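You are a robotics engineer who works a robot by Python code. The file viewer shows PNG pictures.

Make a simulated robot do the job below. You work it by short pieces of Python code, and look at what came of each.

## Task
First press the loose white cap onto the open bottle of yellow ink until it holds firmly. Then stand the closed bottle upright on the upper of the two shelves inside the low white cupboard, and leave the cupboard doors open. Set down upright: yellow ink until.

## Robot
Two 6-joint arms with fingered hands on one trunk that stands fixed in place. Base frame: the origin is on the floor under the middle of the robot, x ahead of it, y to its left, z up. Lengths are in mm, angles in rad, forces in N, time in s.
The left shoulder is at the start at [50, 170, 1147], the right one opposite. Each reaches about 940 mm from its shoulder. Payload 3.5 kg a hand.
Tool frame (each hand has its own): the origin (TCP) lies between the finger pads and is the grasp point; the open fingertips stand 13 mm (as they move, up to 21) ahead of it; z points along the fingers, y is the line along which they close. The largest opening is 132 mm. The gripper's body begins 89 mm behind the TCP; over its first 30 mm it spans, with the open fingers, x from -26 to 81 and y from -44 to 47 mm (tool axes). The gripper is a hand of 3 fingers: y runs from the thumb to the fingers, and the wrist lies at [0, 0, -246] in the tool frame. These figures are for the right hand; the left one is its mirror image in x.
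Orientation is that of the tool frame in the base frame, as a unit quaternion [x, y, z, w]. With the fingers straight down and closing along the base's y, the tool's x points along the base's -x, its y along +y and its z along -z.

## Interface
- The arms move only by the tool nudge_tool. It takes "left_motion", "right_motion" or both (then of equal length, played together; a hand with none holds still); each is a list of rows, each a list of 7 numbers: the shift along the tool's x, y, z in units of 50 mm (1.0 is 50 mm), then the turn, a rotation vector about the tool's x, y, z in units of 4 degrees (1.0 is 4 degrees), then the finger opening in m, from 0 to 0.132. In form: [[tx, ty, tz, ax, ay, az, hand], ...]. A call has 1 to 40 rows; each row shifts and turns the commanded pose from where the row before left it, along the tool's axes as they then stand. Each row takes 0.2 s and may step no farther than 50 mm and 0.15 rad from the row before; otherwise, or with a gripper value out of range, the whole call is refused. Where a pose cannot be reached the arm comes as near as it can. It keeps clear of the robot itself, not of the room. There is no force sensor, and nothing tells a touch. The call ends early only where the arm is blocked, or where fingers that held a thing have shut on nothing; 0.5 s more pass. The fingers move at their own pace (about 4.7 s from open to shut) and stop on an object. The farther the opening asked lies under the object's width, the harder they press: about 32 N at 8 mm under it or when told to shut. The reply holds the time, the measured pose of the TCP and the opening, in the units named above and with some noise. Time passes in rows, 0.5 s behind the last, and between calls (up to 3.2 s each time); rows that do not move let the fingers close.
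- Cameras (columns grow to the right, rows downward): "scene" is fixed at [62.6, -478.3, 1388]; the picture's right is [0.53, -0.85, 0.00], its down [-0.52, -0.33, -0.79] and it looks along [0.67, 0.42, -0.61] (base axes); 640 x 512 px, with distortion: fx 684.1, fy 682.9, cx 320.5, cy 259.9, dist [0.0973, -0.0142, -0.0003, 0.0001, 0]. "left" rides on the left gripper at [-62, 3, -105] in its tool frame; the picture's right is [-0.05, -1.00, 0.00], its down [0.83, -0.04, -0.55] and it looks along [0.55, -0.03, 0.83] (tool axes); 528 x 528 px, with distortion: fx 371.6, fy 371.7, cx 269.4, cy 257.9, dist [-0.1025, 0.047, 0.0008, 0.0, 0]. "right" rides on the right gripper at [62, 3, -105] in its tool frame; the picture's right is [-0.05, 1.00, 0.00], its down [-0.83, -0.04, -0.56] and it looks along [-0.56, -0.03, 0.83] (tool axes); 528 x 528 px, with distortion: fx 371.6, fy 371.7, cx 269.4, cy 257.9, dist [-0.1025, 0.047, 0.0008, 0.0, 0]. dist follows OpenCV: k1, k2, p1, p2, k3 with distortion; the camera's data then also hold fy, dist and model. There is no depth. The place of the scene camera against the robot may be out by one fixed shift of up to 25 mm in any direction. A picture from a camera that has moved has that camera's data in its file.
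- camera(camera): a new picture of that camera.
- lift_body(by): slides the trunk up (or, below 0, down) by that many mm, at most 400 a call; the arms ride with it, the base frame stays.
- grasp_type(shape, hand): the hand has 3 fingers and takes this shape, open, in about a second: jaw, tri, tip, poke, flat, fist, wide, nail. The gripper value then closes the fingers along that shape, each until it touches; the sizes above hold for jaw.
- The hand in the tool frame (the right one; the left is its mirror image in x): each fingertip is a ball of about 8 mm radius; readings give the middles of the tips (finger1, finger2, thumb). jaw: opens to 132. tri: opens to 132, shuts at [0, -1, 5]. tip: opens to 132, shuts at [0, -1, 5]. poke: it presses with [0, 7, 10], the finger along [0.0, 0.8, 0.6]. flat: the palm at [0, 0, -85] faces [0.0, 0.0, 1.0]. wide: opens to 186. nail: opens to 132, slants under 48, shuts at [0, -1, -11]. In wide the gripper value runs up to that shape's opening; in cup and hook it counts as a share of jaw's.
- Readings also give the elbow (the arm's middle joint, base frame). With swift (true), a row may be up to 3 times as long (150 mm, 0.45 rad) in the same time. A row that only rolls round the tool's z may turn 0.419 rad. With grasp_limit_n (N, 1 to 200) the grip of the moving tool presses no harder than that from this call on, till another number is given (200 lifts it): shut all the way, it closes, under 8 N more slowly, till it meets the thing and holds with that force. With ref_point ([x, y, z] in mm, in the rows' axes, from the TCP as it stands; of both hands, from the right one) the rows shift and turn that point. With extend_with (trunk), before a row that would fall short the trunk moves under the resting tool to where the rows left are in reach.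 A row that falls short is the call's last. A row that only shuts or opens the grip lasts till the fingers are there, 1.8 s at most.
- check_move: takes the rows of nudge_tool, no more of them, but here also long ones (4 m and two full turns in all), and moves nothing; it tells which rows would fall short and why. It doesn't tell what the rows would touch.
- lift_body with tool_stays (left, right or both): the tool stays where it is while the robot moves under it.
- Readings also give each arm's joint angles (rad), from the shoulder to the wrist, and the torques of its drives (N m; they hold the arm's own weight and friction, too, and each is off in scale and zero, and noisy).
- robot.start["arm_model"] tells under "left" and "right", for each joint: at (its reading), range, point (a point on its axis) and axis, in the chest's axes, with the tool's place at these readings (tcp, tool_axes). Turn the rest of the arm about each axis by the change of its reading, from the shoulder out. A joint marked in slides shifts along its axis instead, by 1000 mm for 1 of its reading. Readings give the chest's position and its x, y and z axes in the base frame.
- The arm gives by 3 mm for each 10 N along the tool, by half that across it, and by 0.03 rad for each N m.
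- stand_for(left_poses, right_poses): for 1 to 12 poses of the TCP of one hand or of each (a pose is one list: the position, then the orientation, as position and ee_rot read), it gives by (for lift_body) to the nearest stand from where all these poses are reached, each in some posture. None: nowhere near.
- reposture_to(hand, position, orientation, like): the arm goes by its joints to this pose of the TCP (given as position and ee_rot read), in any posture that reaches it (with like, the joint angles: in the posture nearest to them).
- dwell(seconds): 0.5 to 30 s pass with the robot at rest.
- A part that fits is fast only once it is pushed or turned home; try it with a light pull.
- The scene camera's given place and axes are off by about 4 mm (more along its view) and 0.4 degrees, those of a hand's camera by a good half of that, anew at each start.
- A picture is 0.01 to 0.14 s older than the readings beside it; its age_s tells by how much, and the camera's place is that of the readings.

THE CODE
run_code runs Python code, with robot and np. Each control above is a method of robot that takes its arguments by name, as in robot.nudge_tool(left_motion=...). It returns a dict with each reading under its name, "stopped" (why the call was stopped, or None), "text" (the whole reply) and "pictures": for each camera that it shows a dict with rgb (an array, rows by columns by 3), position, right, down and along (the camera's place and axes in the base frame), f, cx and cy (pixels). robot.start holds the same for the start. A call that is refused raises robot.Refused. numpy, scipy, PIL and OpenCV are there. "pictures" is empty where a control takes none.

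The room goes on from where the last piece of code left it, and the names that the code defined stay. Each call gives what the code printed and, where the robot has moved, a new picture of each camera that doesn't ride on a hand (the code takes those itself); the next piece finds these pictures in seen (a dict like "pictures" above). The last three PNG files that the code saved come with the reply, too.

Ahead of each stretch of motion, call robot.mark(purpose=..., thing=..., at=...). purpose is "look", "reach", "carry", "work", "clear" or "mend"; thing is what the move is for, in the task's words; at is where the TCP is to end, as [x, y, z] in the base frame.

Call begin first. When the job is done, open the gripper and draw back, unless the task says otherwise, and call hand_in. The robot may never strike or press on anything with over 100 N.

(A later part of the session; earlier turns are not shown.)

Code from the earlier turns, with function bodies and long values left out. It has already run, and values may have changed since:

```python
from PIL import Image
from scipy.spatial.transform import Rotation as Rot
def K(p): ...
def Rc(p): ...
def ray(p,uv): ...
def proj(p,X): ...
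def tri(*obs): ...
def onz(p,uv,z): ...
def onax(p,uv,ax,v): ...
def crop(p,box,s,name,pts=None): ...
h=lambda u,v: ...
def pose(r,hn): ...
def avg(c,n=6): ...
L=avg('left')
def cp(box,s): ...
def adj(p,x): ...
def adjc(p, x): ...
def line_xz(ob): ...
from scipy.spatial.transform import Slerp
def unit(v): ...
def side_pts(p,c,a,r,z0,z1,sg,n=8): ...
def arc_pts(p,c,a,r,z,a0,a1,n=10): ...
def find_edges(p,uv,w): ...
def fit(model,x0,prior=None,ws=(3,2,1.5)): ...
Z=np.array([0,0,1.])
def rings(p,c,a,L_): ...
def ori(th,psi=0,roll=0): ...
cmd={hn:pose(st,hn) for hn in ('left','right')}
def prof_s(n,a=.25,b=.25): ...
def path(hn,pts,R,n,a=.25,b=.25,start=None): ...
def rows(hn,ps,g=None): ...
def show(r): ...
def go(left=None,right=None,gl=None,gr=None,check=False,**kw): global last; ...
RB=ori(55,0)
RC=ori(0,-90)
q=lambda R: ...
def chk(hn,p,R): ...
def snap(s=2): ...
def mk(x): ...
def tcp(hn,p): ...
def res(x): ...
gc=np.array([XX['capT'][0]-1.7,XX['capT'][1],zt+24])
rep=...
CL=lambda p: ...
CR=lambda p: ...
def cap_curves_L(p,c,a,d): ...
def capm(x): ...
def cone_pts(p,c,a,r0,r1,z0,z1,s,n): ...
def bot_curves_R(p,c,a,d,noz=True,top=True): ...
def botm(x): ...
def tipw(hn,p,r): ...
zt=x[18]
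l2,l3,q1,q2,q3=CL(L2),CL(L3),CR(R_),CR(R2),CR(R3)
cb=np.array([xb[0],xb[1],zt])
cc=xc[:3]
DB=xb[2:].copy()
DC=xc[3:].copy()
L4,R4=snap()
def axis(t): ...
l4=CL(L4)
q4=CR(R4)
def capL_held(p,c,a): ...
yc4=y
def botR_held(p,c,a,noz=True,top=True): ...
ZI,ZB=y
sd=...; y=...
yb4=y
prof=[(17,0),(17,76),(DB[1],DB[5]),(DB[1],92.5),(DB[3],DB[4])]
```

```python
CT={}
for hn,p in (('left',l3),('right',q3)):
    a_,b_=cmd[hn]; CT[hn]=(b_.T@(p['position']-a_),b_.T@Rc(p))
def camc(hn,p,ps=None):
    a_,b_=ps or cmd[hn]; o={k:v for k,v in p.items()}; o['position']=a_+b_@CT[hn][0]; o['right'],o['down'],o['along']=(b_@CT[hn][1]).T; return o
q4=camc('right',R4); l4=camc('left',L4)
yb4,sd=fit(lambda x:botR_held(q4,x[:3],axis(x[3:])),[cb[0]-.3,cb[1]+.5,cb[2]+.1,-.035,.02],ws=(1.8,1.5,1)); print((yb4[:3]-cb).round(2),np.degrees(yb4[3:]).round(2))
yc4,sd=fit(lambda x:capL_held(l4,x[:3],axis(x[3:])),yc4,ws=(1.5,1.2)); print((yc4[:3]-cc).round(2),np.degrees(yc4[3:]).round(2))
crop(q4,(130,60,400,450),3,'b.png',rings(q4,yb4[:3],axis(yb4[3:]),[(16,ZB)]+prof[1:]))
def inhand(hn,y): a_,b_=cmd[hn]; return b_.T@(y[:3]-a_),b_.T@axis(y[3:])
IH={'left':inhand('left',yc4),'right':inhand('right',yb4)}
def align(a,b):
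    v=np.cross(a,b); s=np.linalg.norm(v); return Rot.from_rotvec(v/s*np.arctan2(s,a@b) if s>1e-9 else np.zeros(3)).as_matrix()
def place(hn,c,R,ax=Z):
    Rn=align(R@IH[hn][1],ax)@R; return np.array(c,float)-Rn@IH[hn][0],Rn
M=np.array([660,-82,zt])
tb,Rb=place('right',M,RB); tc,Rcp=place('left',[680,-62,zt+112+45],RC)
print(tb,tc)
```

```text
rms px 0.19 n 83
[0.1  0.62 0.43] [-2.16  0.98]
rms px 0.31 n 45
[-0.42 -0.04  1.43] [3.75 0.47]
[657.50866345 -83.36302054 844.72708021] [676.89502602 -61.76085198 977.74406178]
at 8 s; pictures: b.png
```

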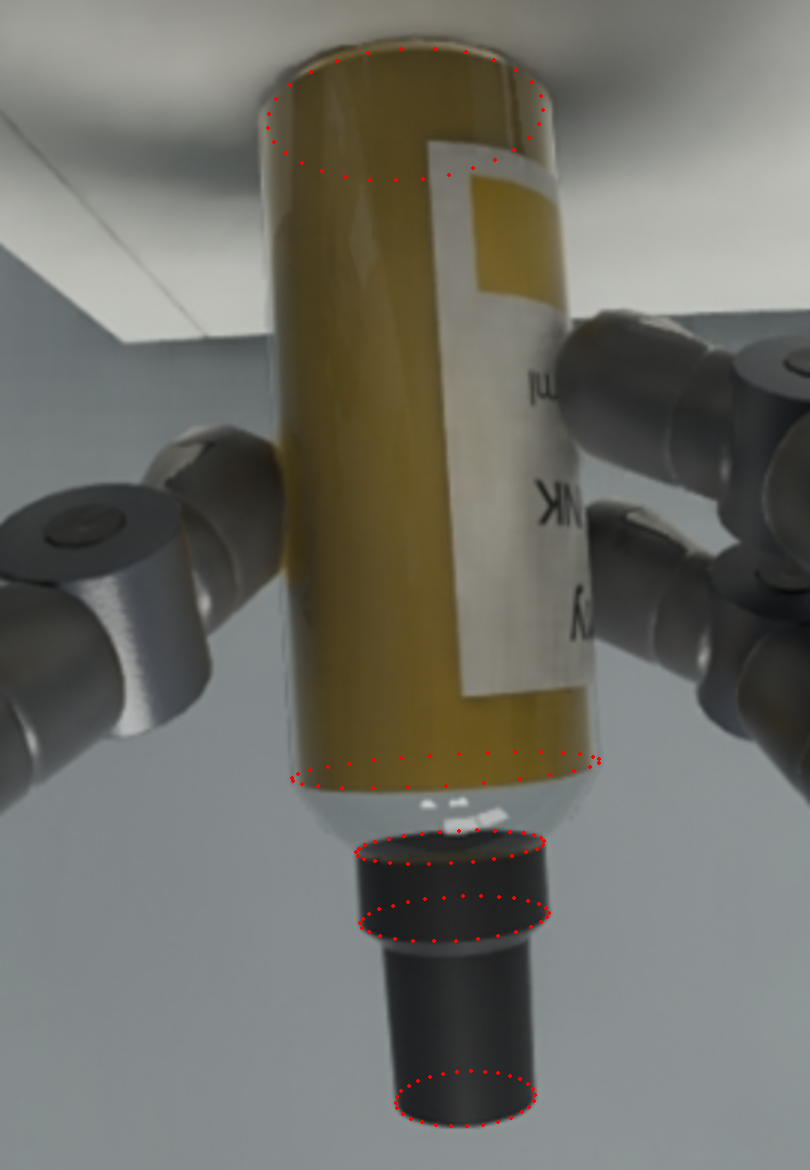

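```python
RC2=ori(0,-40)
tc,Rcp=place('left',[M[0]-5,M[1]+5,zt+112+45],RC2)
pb=cmd['right'][0]; pc=cmd['left'][0]
N=20
s=np.r_[0,prof_s(16,.35,.45),1,1,1]; s=s[:N]
C=np.array([pb[:2],[690,-275],tb[:2]])
xy=np.outer((1-s)**2,C[0])+np.outer(2*s*(1-s),C[1])+np.outer(s**2,C[2])
hz=np.array([5,13,19,22,23,23,23,23,23,23,22,21,19,17,14,11,7.5,4,1.5,0])
Rs=Slerp([0,1],Rot.from_matrix([cmd['right'][1],Rb]))(np.clip(s,0,1)).as_matrix()
pr=[(np.r_[xy[i],pb[2]+(tb[2]-pb[2])*s[i]+hz[i]],Rs[i]) for i in range(N)]
pl=path('left',[pc+[-2,0,90],tc+[15,3,5],tc],Rcp,N-1,.15,.6,start=(pc+[0,0,4],RC)); pl=[(pc+[0,0,4],RC)]+pl
print(np.array([np.r_[a[0],b[0]] for a,b in zip(pl,pr)]).round())
t=robot.check_move(left_motion=rows('left',pl),right_motion=rows('right',pr))['text']; print(t)
if t.startswith('every row is in reach'):
    robot.mark(purpose='carry',thing='open bottle of yellow ink under the loose white cap',at=tb.round().tolist())
    r5=go(pl,pr)
    L5,R5=snap(); rep(L5,R5)
```

```text
[[ 698.  -70.  826.  877. -288.  850.]
 [ 698.  -70.  829.  874. -288.  858.]
 [ 698.  -70.  836.  863. -287.  864.]
 [ 697.  -70.  848.  847. -285.  867.]
 [ 696.  -71.  862.  825. -280.  868.]
 [ 694.  -71.  876.  799. -273.  868.]
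 [ 692.  -71.  889.  769. -260.  868.]
 [ 689.  -72.  903.  743. -242.  868.]
 [ 686.  -73.  916.  720. -221.  868.]
 [ 683.  -73.  929.  700. -197.  868.]
 [ 679.  -74.  940.  685. -171.  867.]
 [ 676.  -75.  949.  674. -147.  866.]
 [ 672.  -75.  958.  667. -125.  864.]
 [ 668.  -76.  965.  662. -108.  862.]
 [ 665.  -77.  970.  660.  -94.  859.]
 [ 661.  -78.  974.  658.  -86.  856.]
 [ 658.  -78.  977.  658.  -83.  852.]
 [ 655.  -79.  978.  658.  -83.  849.]
 [ 653.  -79.  978.  658.  -83.  846.]
 [ 653.  -79.  978.  658.  -83.  845.]]
every row is in reach
left fingertips at the last pose, as now bent (base frame): [[673.0, -74.0, 973.0], [654.0, -59.0, 973.0], [642.0, -93.0, 973.0]]
right fingertips at the last pose, as now bent (base frame): [[653.0, -60.0, 833.0], [667.0, -60.0, 852.0], [658.0, -103.0, 843.0]]
t 10.4 stopped stopped in row 8 (left hand): the held thing left the tool; the commanded pose is now the measured one chest [2.3, 0.3, 1145.6]
left [689.6 -72.  901.2] err [ 36.8   7.2 -76.5] rot err [ -1.13   1.48 -27.15] w 12.3 
   tips [[-11.7, 13.5, 5.4], [11.5, 12.9, 5.2], [-0.6, -14.0, 4.0]] 
   q [-0.372, 1.574, 0.0, 0.258, -0.03, -1.557, 0.771] tau [-0.37, 17.1, 1.35, -0.45, -0.13, 0.12, 0.11]
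right [ 742.9 -240.5  870.8] err [  85.4 -157.1   26.1] rot err [-0.78 -1.93  0.36] w 29.8 
   tips [[11.7, 22.5, 5.2], [-12.2, 22.7, 5.4], [-0.1, -20.8, 3.2]] 
   q [0.147, 1.311, 0.0, 0.094, 0.342, -0.38, -1.977] tau [0.9, 16.39, 0.71, -4.23, 0.43, 0.65, 0.05]
clock: 10.4
left_position: [689.6, -72.0, 901.2]
left_ee_rot: [0.553, 0.833, 0.016, 0.006]
left_width: 12.3
left_shape: jaw
left_fingertips: [[-11.7, 13.5, 5.4], [11.5, 12.9, 5.2], [-0.6, -14.0, 4.0]]
left_joint angles: [-0.372, 1.574, 0.0, 0.258, -0.03, -1.557, 0.771]
left_joint torques: [-0.37, 17.1, 1.35, -0.45, -0.13, 0.12, 0.11]
left_elbow: [588.2, -41.8, 1149.6]
right_position: [742.9, -240.5, 870.8]
right_ee_rot: [-0.002, 0.888, 0.003, 0.46]
right_width: 29.8
right_shape: jaw
right_fingertips: [[11.7, 22.5, 5.2], [-12.2, 22.7, 5.4], [-0.1, -20.8, 3.2]]
right_joint angles: [0.147, 1.311, 0.0, 0.094, 0.342, -0.38, -1.977]
right_joint torques: [0.9, 16.39, 0.71, -4.23, 0.43, 0.65, 0.05]
right_elbow: [442.4, -228.7, 1041.5]
left joints allow a turn about the tool's z of: [3.665, -2.094]
right joints allow a turn about the tool's z of: [4.887, -1.047]
trunk travel left (down, up): [-632.0, 78.0]
chest position: [2.3, 0.3, 1145.6]
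chest axes: [[1.0, 0.0, -0.001], [0.0, 1.0, 0.0003], [0.001, -0.0003, 1.0]]
stopped in row 8 (left hand): the held thing left the tool; the commanded pose is now the measured one
left cam-derived [689.9 -70.4 902.2] [ 37.1   8.8 -75.5] [ -1.07   1.67 -27.19]
right cam-derived [ 744.2 -242.1  869.1] [  86.7 -158.7   24.3] [-0.86 -1.83  0.25]
at 10 s; pictures: scene, left.png, right.png
```

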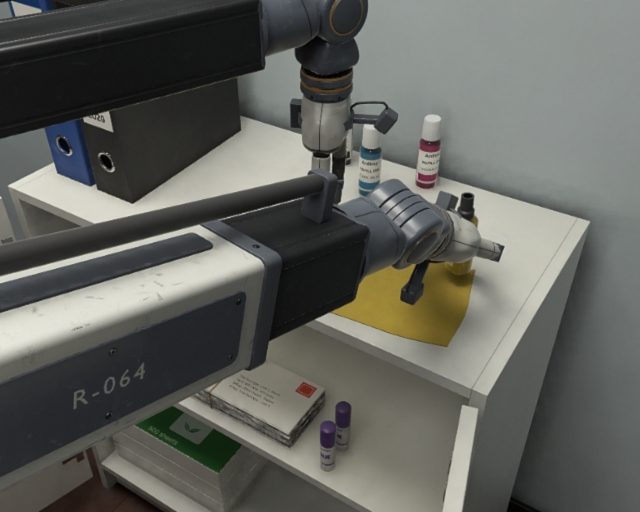

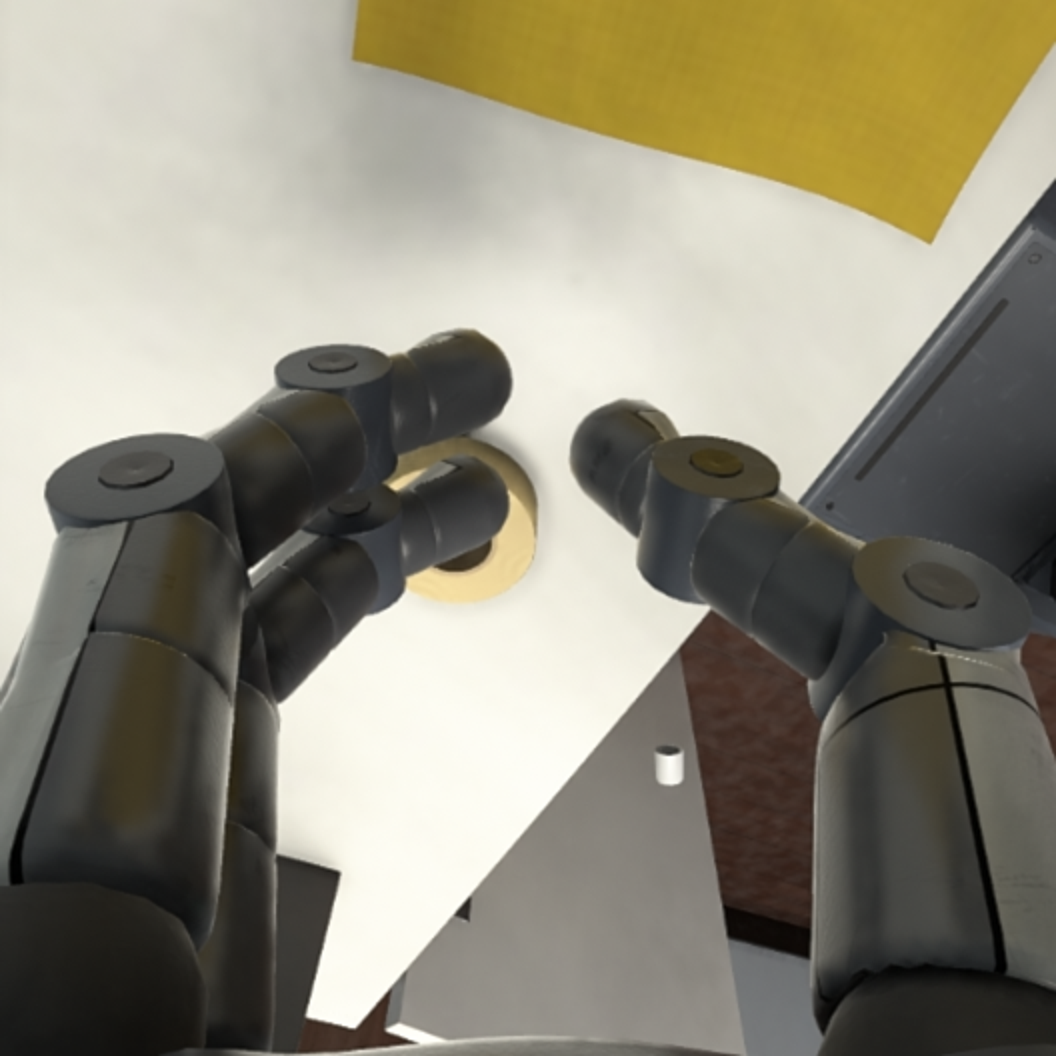

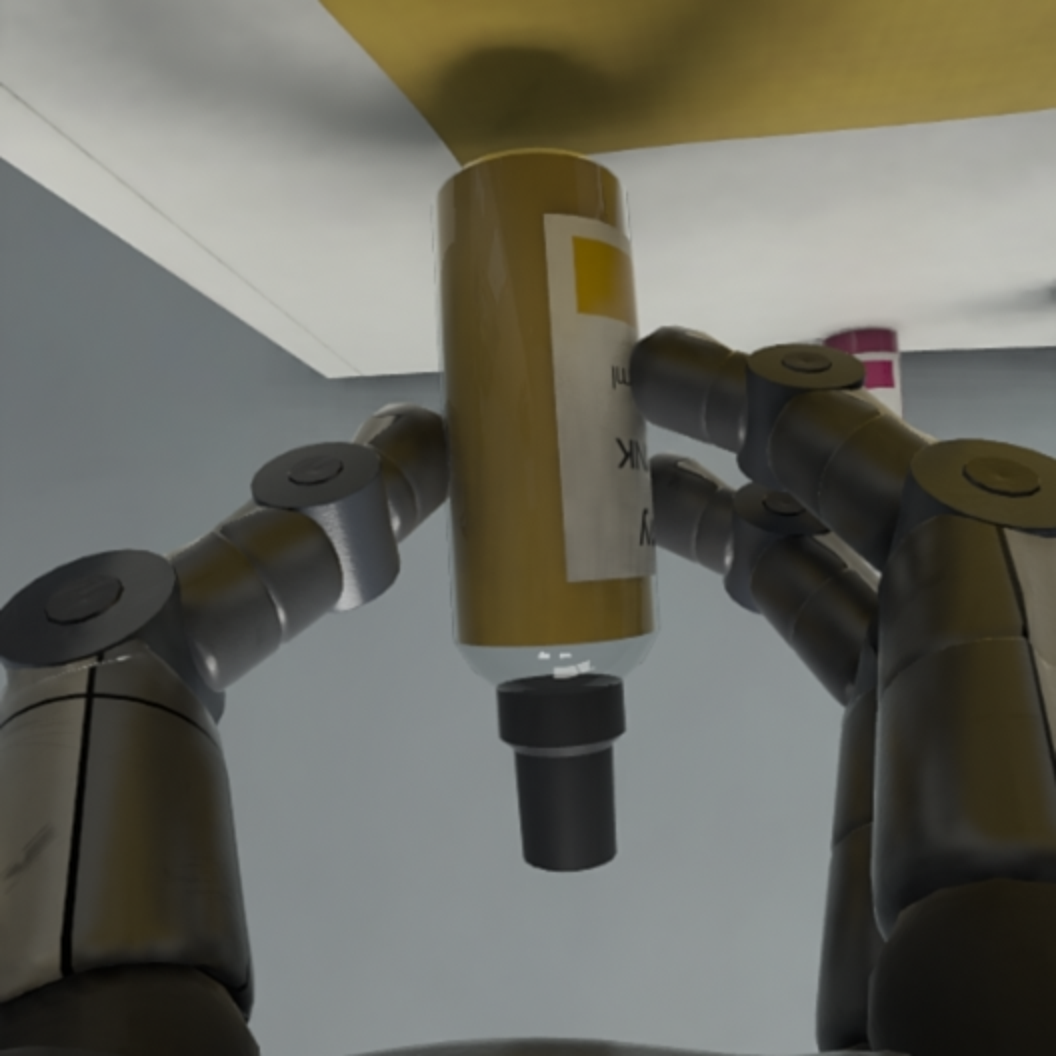

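```python
L6,R6=snap(); S6=avg('scene'); crop(S6,(0,0,640,512),2,'scene.png')
l5=CL(L5); o,d=ray(l5,h(670,765)); print(o,d,[ (o+d*t).round() for t in (600,700,800)])
print(robot.camera(camera='left')['text'])
```

```text
[ 716.46935909 -126.61097361 1006.22395897] [-0.4803821  0.6446834 -0.5946565] [array([428., 260., 649.]), array([380., 325., 590.]), array([332., 389., 530.])]
taken
at 10 s; pictures: left.png, right.png, scene.png
```

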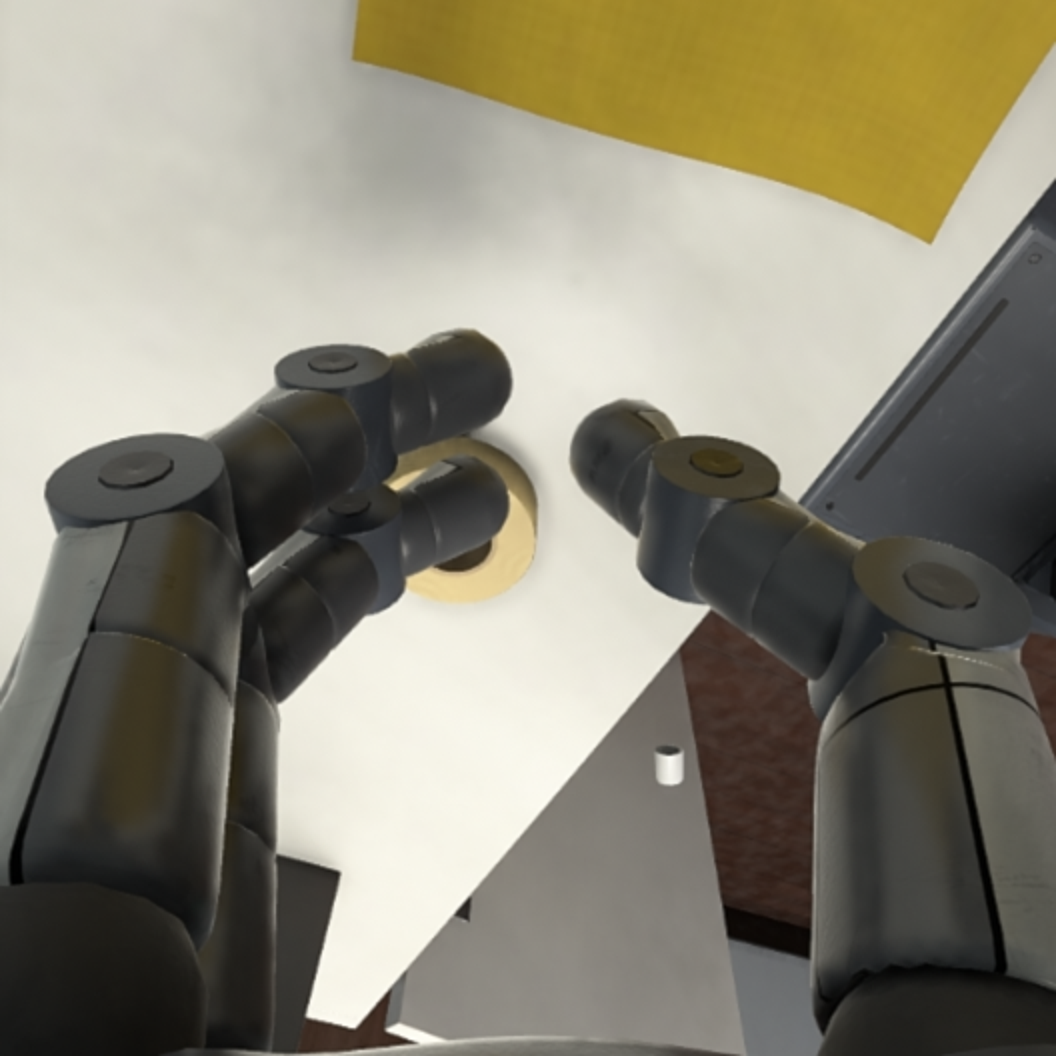

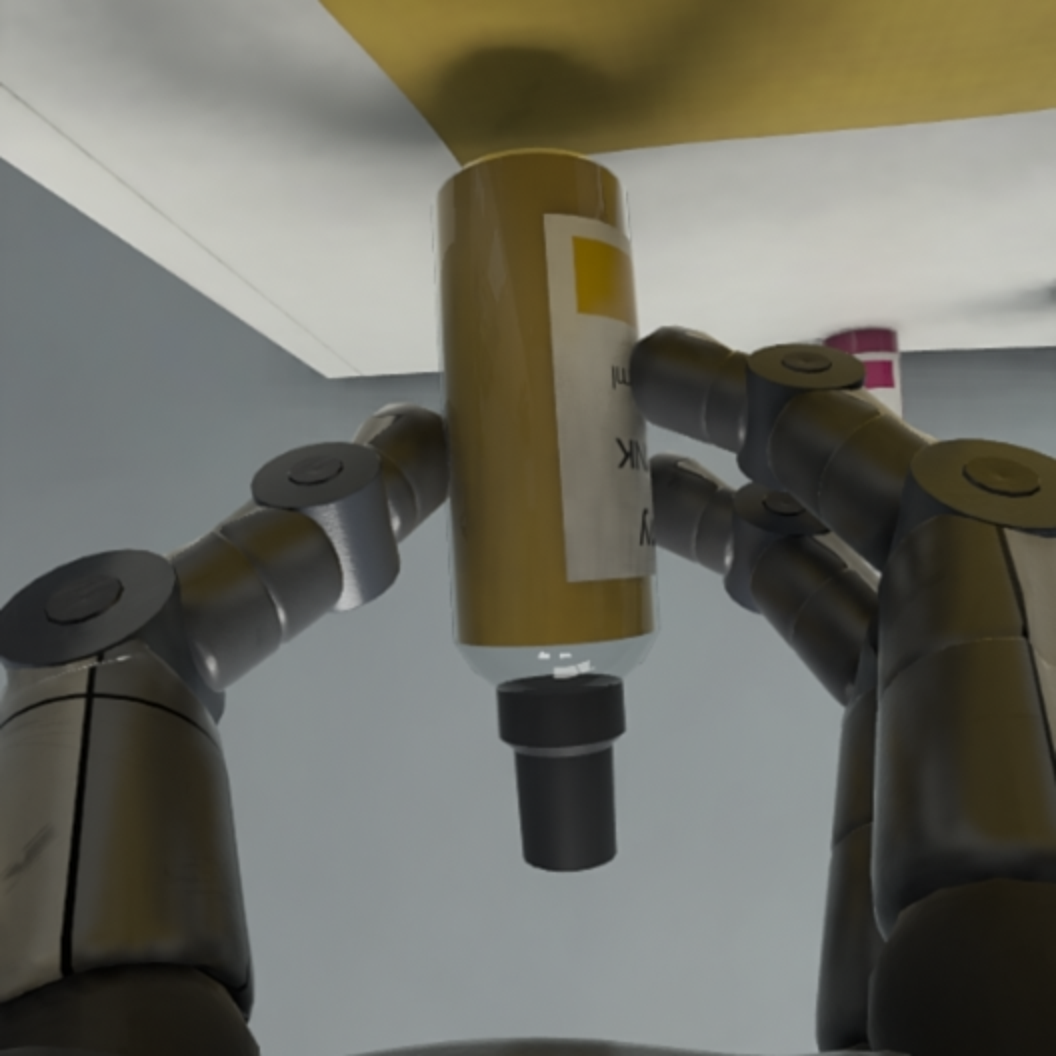

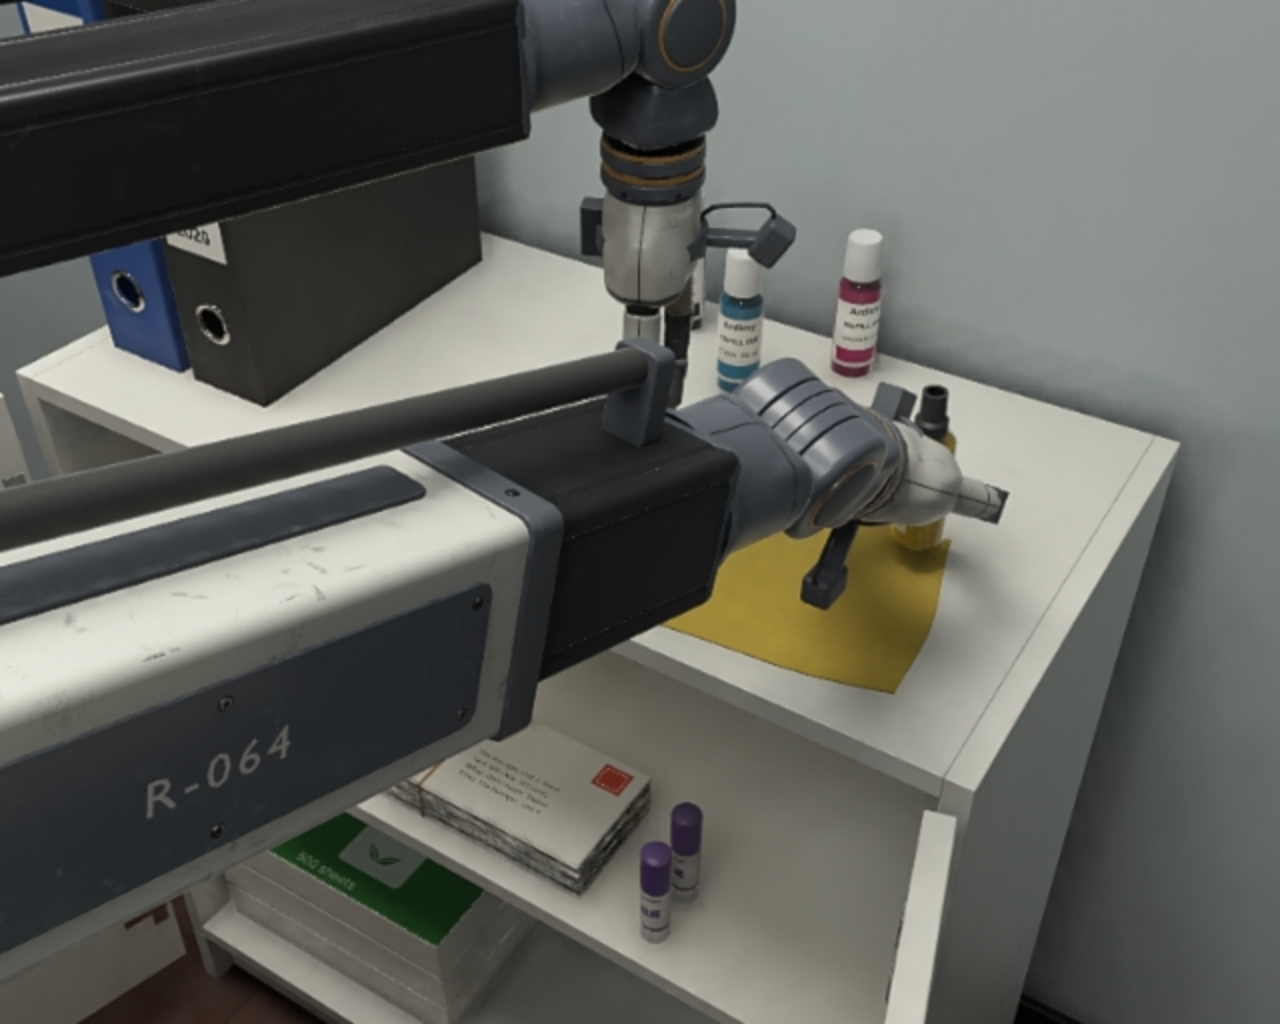

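```python
cmd['left']=tcp('left',L5); cmd['right']=tcp('right',R5)
robot.mark(purpose='mend',thing='loose white cap',at=cmd['left'][0].round().tolist())
seq=[]
for i in range(4):
    r=robot.dwell(seconds=.5)
    seq.append((r['clock'],robot.camera(camera='left')['pictures']['left'],robot.camera(camera='scene')['pictures']['scene']))
print([s[0] for s in seq])
Image.fromarray(np.vstack([np.hstack([seq[0][1]['rgb'],seq[1][1]['rgb']]),np.hstack([seq[2][1]['rgb'],seq[3][1]['rgb']])])).save('a.png')
Image.fromarray(np.hstack([s[2]['rgb'][400:,:200] for s in seq])).resize((1600,224)).save('b.png')
```

```text
[10.9, 11.4, 11.9, 12.4]
at 12 s; pictures: scene, a.png, b.png
```

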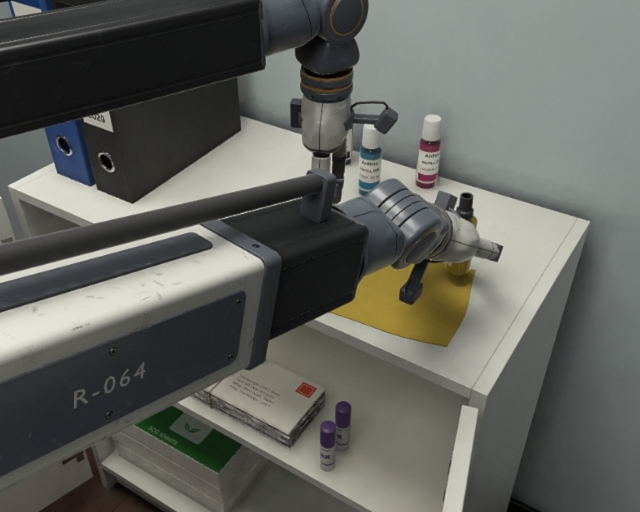

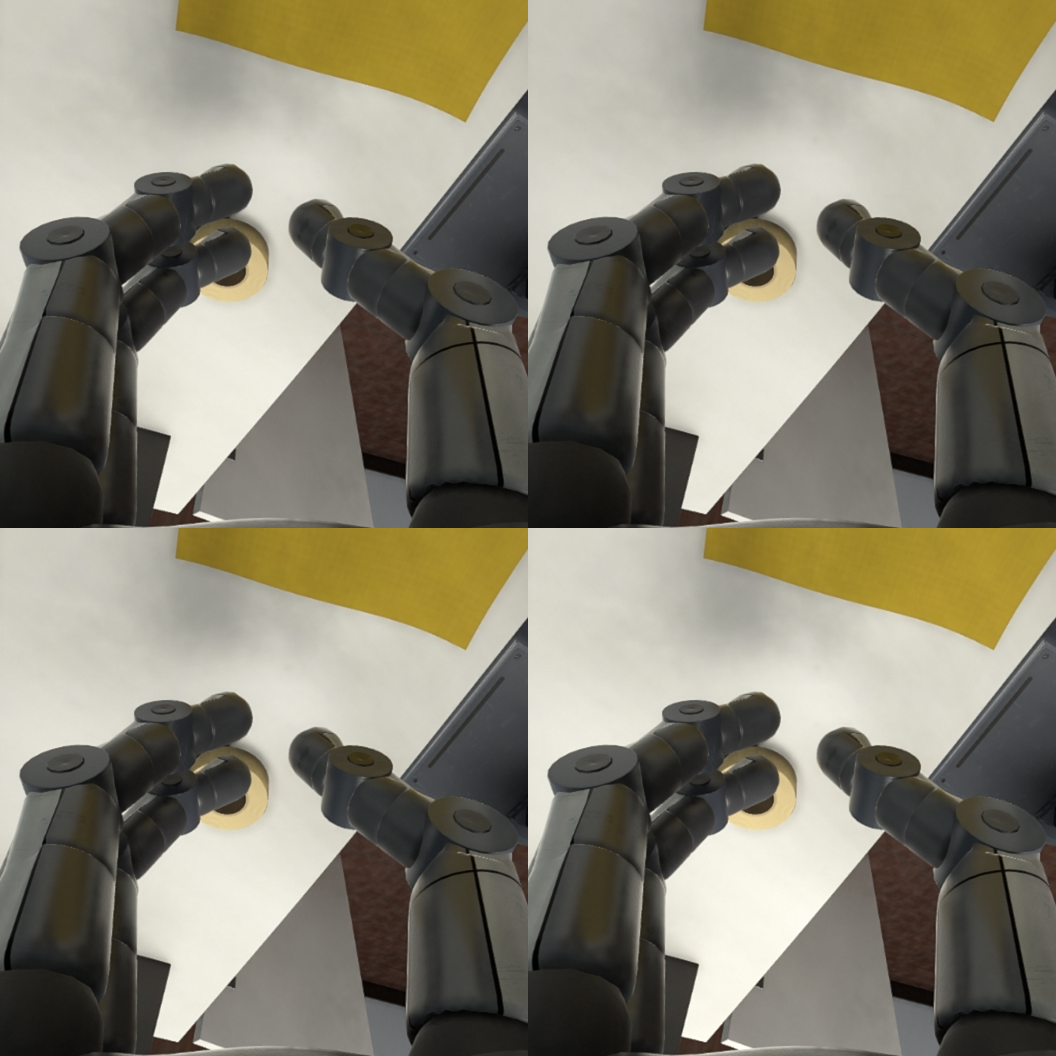

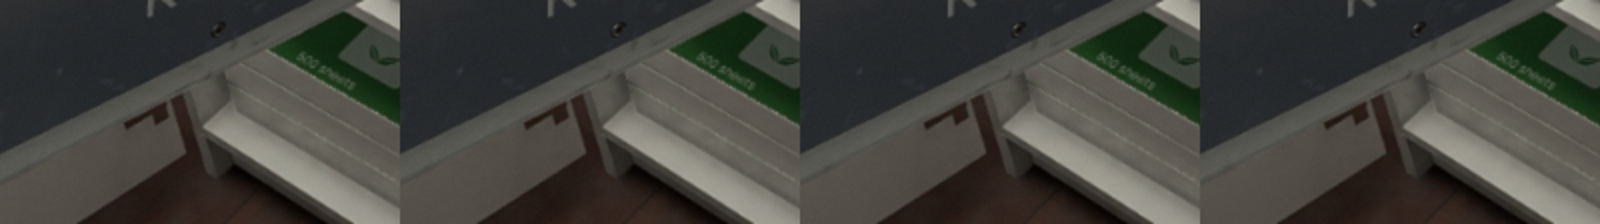

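```python
L6,R6=avg('left',2),avg('right',3)
def meas(hn,p,r):
    a_,b_=tcp(hn,p); c_,d_=pose(r,hn); return (a_+c_)/2,Slerp([0,1],Rot.from_matrix([b_,d_]))(.5).as_matrix()
cmd['left']=meas('left',L6,r); cmd['right']=tcp('right',R6); print(cmd['right'][0],r['right_position'])
q6=camc('right',R6); a_,b_=cmd['right']; c_=a_+b_@IH['right'][0]; ax=b_@IH['right'][1]
y,sd=fit(lambda x:botR_held(q6,x[:3],axis(x[3:])),[*c_,ax[0],ax[1]],ws=(1.8,1.5,1)); print((y[:3]-c_).round(2),np.degrees(y[3:]-ax[:2]).round(2))
IH['right']=inhand('right',y)
tb,Rb=place('right',M+[0,0,.8],RB)
N=16; pb=cmd['right'][0]
pr=[cmd['right']]*2+path('right',[[675,-170,pb[2]],tb+[0,0,30],tb+[0,0,22],tb],Rb,N-2,.25,.6)
pl=path('left',[[660,40,950],[480,260,950]],ori(0,-30),N)
t=robot.check_move(left_motion=rows('left',pl),right_motion=rows('right',pr))['text']; print(t); print(np.array([a[0] for a in pr]).round(1))
if t.startswith('every row is in reach'):
    robot.mark(purpose='mend',thing='loose white cap (find it); bottle of yellow ink stood on the top',at=[480,260,950])
    r7=go(pl,pr,gl=.10)
    L7,R7=snap(); rep(L7,R7)
```

```text
[ 744.215692   -242.15248544  868.98484565] [742.9, -240.5, 870.7]
rms px 0.22 n 82
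[ 0.61 -0.14 -0.1 ] [-0.67  0.02]
every row is in reach
left fingertips at the last pose, as now bent (base frame): [[497.0, 265.0, 944.0], [476.0, 277.0, 944.0], [472.0, 246.0, 945.0]]
right fingertips at the last pose, as now bent (base frame): [[653.0, -60.0, 834.0], [668.0, -61.0, 853.0], [659.0, -104.0, 844.0]]
[[ 744.2 -242.2  869. ]
 [ 744.2 -242.2  869. ]
 [ 741.8 -239.6  869. ]
 [ 734.8 -231.9  869. ]
 [ 723.7 -218.4  869.2]
 [ 709.5 -198.6  869.6]
 [ 696.6 -177.9  870.1]
 [ 685.1 -156.4  870.5]
 [ 676.  -136.6  870.5]
 [ 668.8 -119.1  870. ]
 [ 663.5 -104.1  868.5]
 [ 659.8  -92.1  865.1]
 [ 657.8  -84.9  858.5]
 [ 657.5  -83.4  851.5]
 [ 657.4  -83.2  847.1]
 [ 657.4  -83.2  845.7]]
t 16.6 stopped None chest [0.5, 0.5, 1146.1]
left [478.6 258.2 949.9] err [-1.4 -1.8 -0.1] rot err [-0.11  0.03  0.09] w 99.4 
   tips [[-12.0, 58.4, 5.3], [12.5, 57.3, 5.5], [0.3, -58.9, 5.5]] 
   q [0.204, 1.684, 0.0, 0.021, 0.002, -1.682, 0.845] tau [-0.29, 10.27, 1.39, 3.13, -0.03, 0.23, 0.13]
right [655.4 -83.9 847.6] err [-2.  -0.7  1.9] rot err [-0.14 -0.18  0.07] w 29.4 
   tips [[11.7, 22.5, 5.2], [-12.2, 22.7, 5.4], [-0.8, -21.8, 3.0]] 
   q [-0.202, 1.232, 0.0, 0.024, -0.438, -0.36, -1.021] tau [1.54, 11.05, -0.08, -5.55, 0.19, 0.11, 0.13]
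left cam-derived [479.1 260.2 950. ] [-0.9  0.2  0. ] [ 0.03 -0.08  0.15]
right cam-derived [656.2 -82.7 845.5] [-1.3  0.6 -0.2] [-0.07 -0.07  0.16]
at 17 s; pictures: scene, left.png, right.png
```

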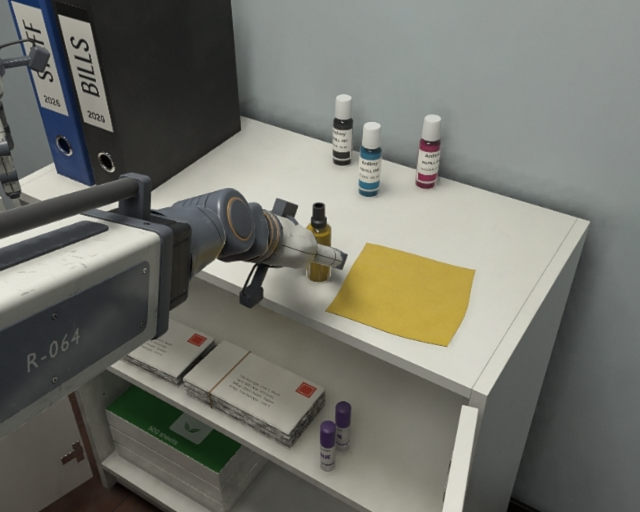

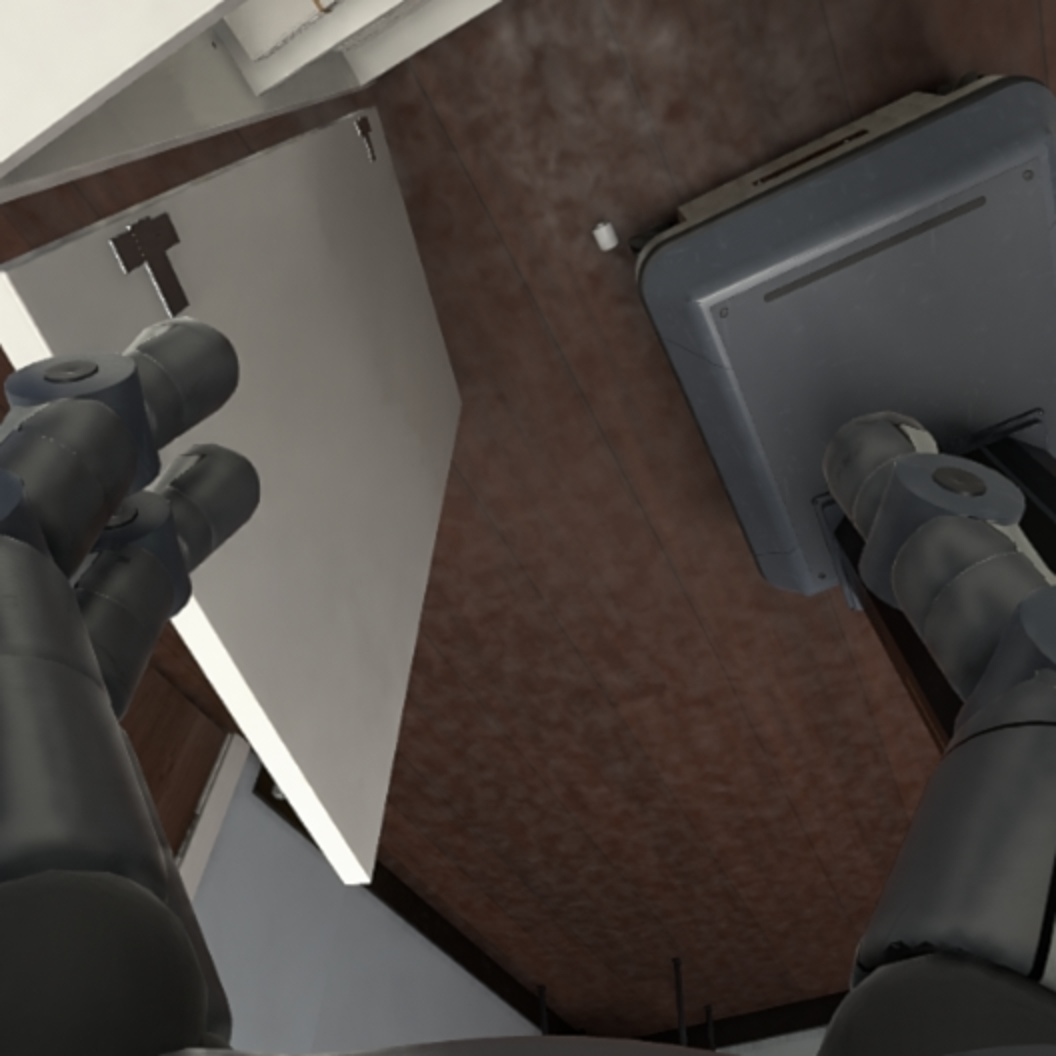

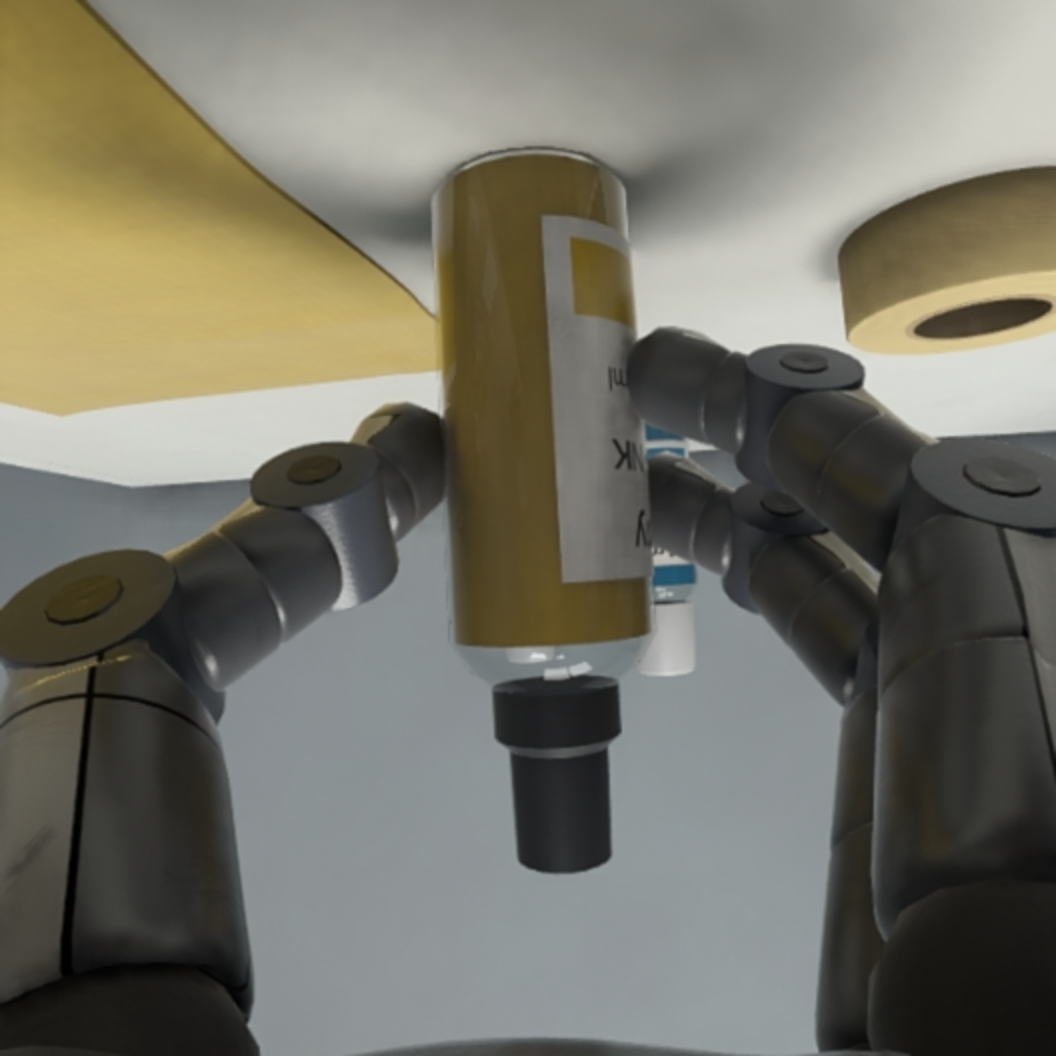

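```python
l7=CL(L7); print(onz(l7,h(605,236),13.3))
r=robot.dwell(seconds=.5); L8=avg('left',8); l8=CL(L8)
def blob(p,box,th=130):
    g=p['rgb'][box[1]:box[3],box[0]:box[2]].min(2); m=g>th; v,u=np.nonzero(m); return (u.mean()+box[0],v.mean()+box[1]) if len(u) else None
print(blob(L7,(270,95,318,140)),blob(L8,(270,95,318,140)))
crop(L8,(270,85,360,155),12,'a.png'); crop(L7,(270,85,360,155),12,'b.png')
l1=CL(L)
for k,(a,b) in {'screw FL':((463,361),(724,313)),'screw FR':((710,374),(1028,175)),'screw BL':((464,600),(822,575)),'bumper L':((481,265),(680,208)),'bumper R':((686,274),(918,92)),'slot L':((498,366),(767,298)),'plate corner':((446,343),(697,303)),'wheel':((432,272),(631,243))}.items(): print(k,tri((l1,h(*a)),(l7,h(*b))))
crop(L,(190,115,400,320),5,'c.png')
```

```text
[277.3 255.9  13.3]
(np.float64(301.986301369863), np.float64(118.08219178082192)) (np.float64(301.97435897435895), np.float64(118.17948717948718))
screw FL (array([200.6, 166.4, 248.1]), [1.6, 1.6])
screw FR (array([ 201.2, -171.3,  252.5]), [0.7, 0.7])
screw BL (array([-209.3,  166.6,  260.8]), [0.4, 0.4])
bumper L (array([279.1, 153.8,  56.4]), [1.8, 1.8])
bumper R (array([ 277.4, -163.1,   45.6]), [3.0, 3.0])
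slot L (array([199.5, 118.5, 257.6]), [1.5, 1.5])
plate corner (array([223.5, 189.4, 243.9]), [1.8, 1.8])
wheel (array([266.6, 228.3,  59.4]), [1.4, 1.4])
at 17 s; pictures: scene, a.png, b.png, c.png
```

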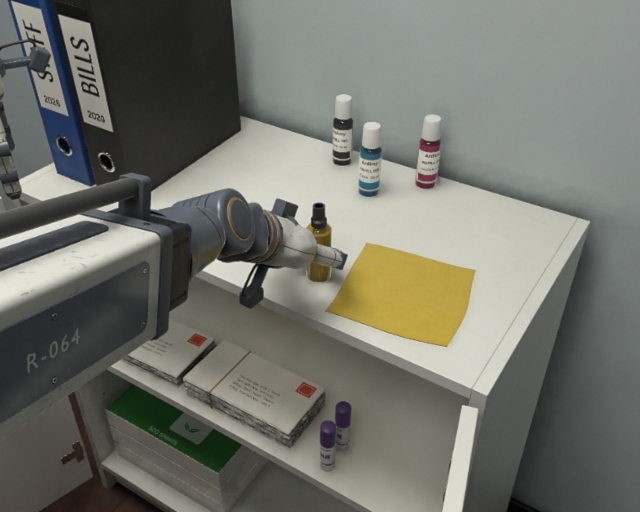

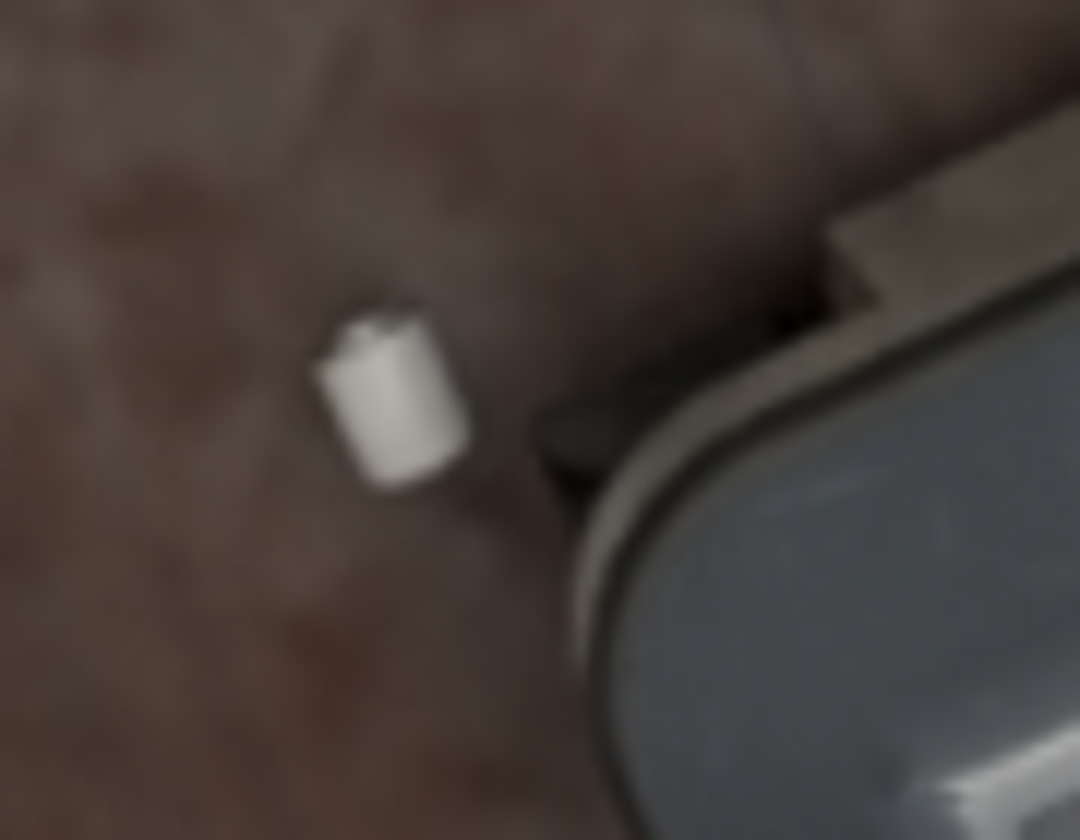

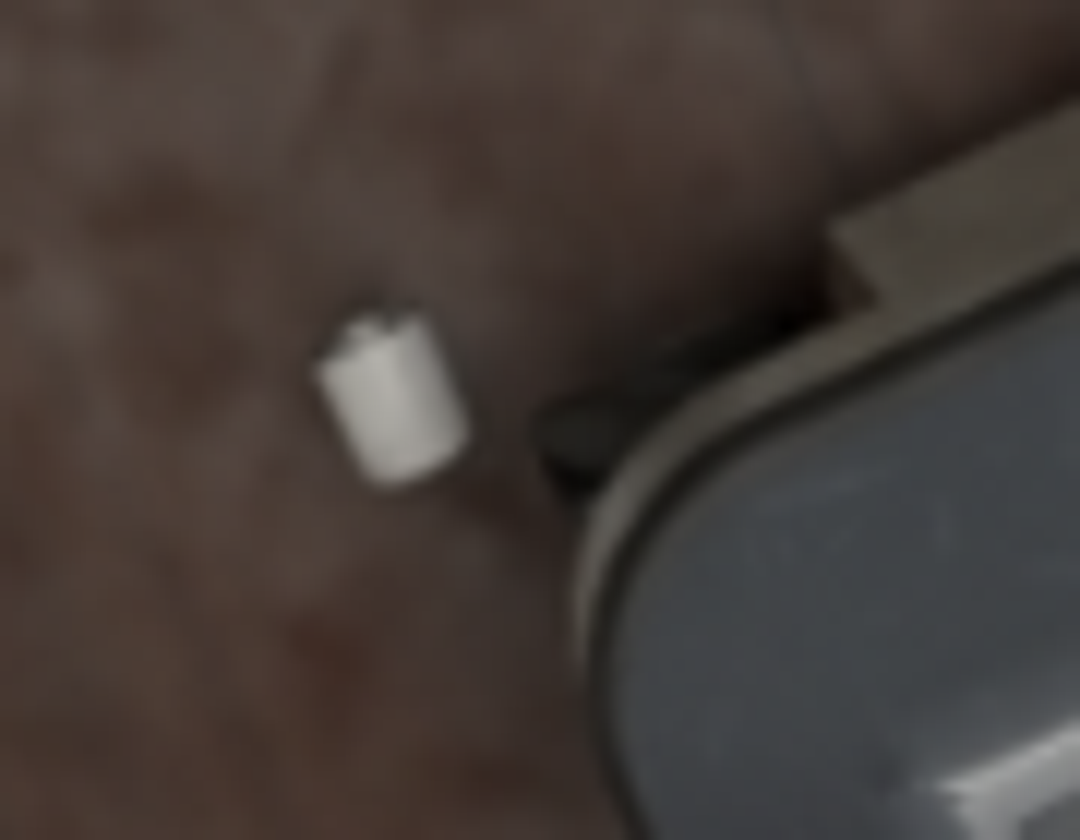

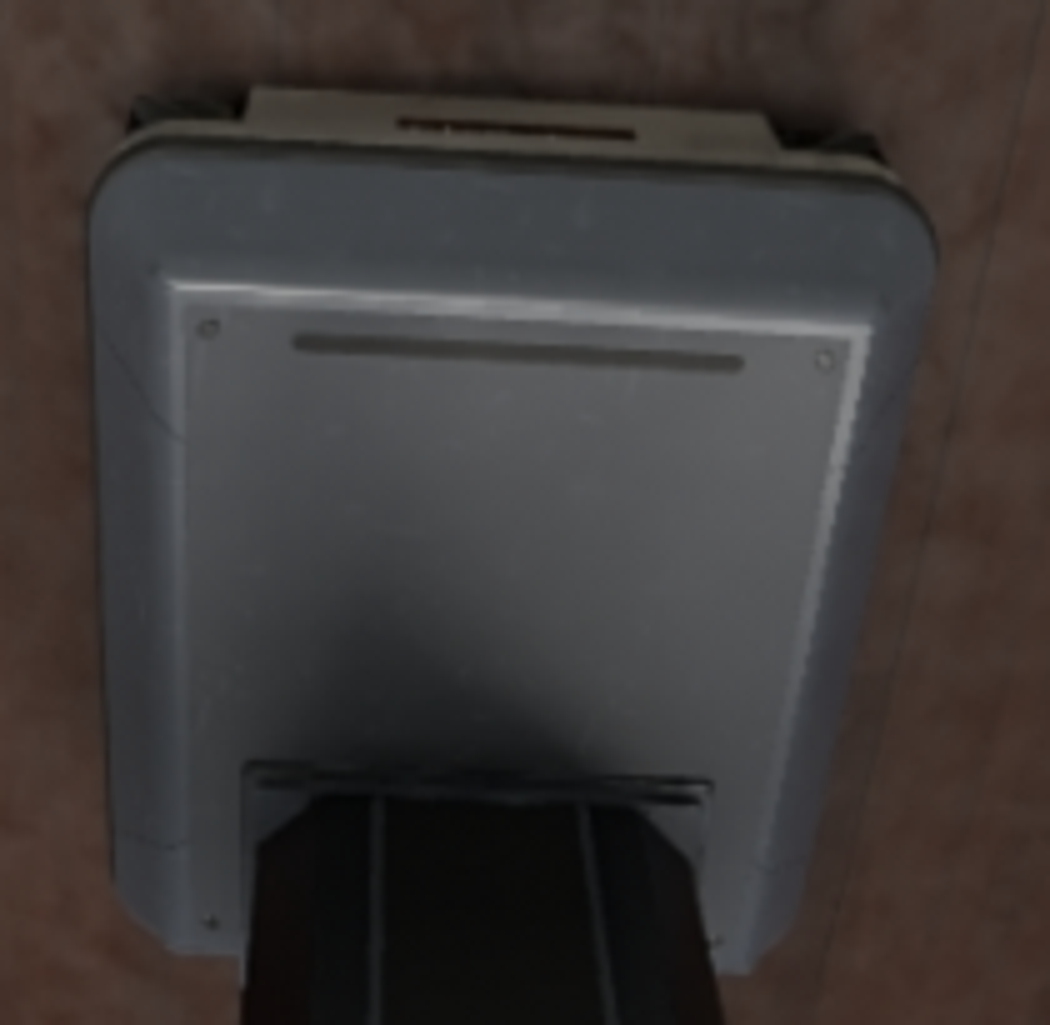

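```python
R8=avg('right',4)
a_,b_=cmd['right']; c_=a_+b_@IH['right'][0]; ax=b_@IH['right'][1]
for t_,p in ((8.4,R4),(10.4,R5),(12.4,R6),(16.6,R7),(17.1,R8)):
    qq=camc('right',p); y,sd=fit(lambda x:botR_held(qq,x[:3],axis(x[3:])),[*c_,ax[0],ax[1]],ws=(2.5,1.5,1)); print(t_,(y[:3]+44*axis(y[3:])-c_-44*ax).round(2),np.degrees(y[3:]-ax[:2]).round(2))
cf=cp((270,85),12)
print(onz(l8,cf(318,372),13.3),onz(l8,cf(424,318),13.3),onz(l8,cf(372,482),13.3),onz(l8,cf(471,432),13.3))
for pos in ([277,256,20],[290,270,35],[330,290,20],[380,300,20]):
  for th,psi in ((0,0),(-15,20),(-30,0),(-30,45),(-45,0),(-45,45)):
    print(pos,th,psi,[robot.stand_for(left_poses=[pos+q(ori(th,psi,ro))])['text'][4:] for ro in (0,90,180,-90)])
```

```text
rms px 0.19 n 83
8.4 [-0.08  0.12  0.12] [ 0.68 -0.03]
rms px 0.22 n 82
10.4 [-0. -0.  0.] [0.01 0.01]
rms px 0.22 n 82
12.4 [-0. -0.  0.] [0. 0.]
rms px 0.2 n 81
16.6 [ 0.11 -0.49  0.15] [-0.38 -0.27]
rms px 0.19 n 80
17.1 [ 0.12 -0.47  0.18] [-0.39 -0.32]
[289.7 268.1  13.3] [289.8 241.7  13.3] [261.7 267.5  13.3] [261.8 242.5  13.3]
[277, 256, 20] 0 0 ['None', 'None', 'None', 'None']
[277, 256, 20] -15 20 ['None', 'None', 'None', 'None']
[277, 256, 20] -30 0 ['None', 'None', 'None', 'None']
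[277, 256, 20] -30 45 ['None', 'None', 'None', 'None']
[277, 256, 20] -45 0 ['None', 'None', 'None', 'None']
[277, 256, 20] -45 45 ['None', 'None', 'None', 'None']
[290, 270, 35] 0 0 ['None', 'None', 'None', 'None']
[290, 270, 35] -15 20 ['None', 'None', 'None', 'None']
[290, 270, 35] -30 0 ['None', 'None', 'None', 'None']
[290, 270, 35] -30 45 ['None', 'None', 'None', 'None']
[290, 270, 35] -45 0 ['None', 'None', 'None', 'None']
[290, 270, 35] -45 45 ['None', 'None', 'None', 'None']
[330, 290, 20] 0 0 ['None', 'None', 'None', 'None']
[330, 290, 20] -15 20 ['None', 'None', 'None', 'None']
[330, 290, 20] -30 0 ['-600.0', '-600.0', '-600.0', '-600.0']
[330, 290, 20] -30 45 ['None', 'None', 'None', 'None']
[330, 290, 20] -45 0 ['-600.0', '-600.0', '-600.0', '-600.0']
[330, 290, 20] -45 45 ['None', 'None', 'None', 'None']
[380, 300, 20] 0 0 ['None', 'None', 'None', 'None']
[380, 300, 20] -15 20 ['-600.0', 'None', '-600.0', '-600.0']
[380, 300, 20] -30 0 ['-600.0', '-600.0', '-600.0', '-600.0']
[380, 300, 20] -30 45 ['None', 'None', 'None', 'None']
[380, 300, 20] -45 0 ['-600.0', '-600.0', '-600.0', '-600.0']
[380, 300, 20] -45 45 ['None', 'None', 'None', 'None']
at 17 s; pictures: scene
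```

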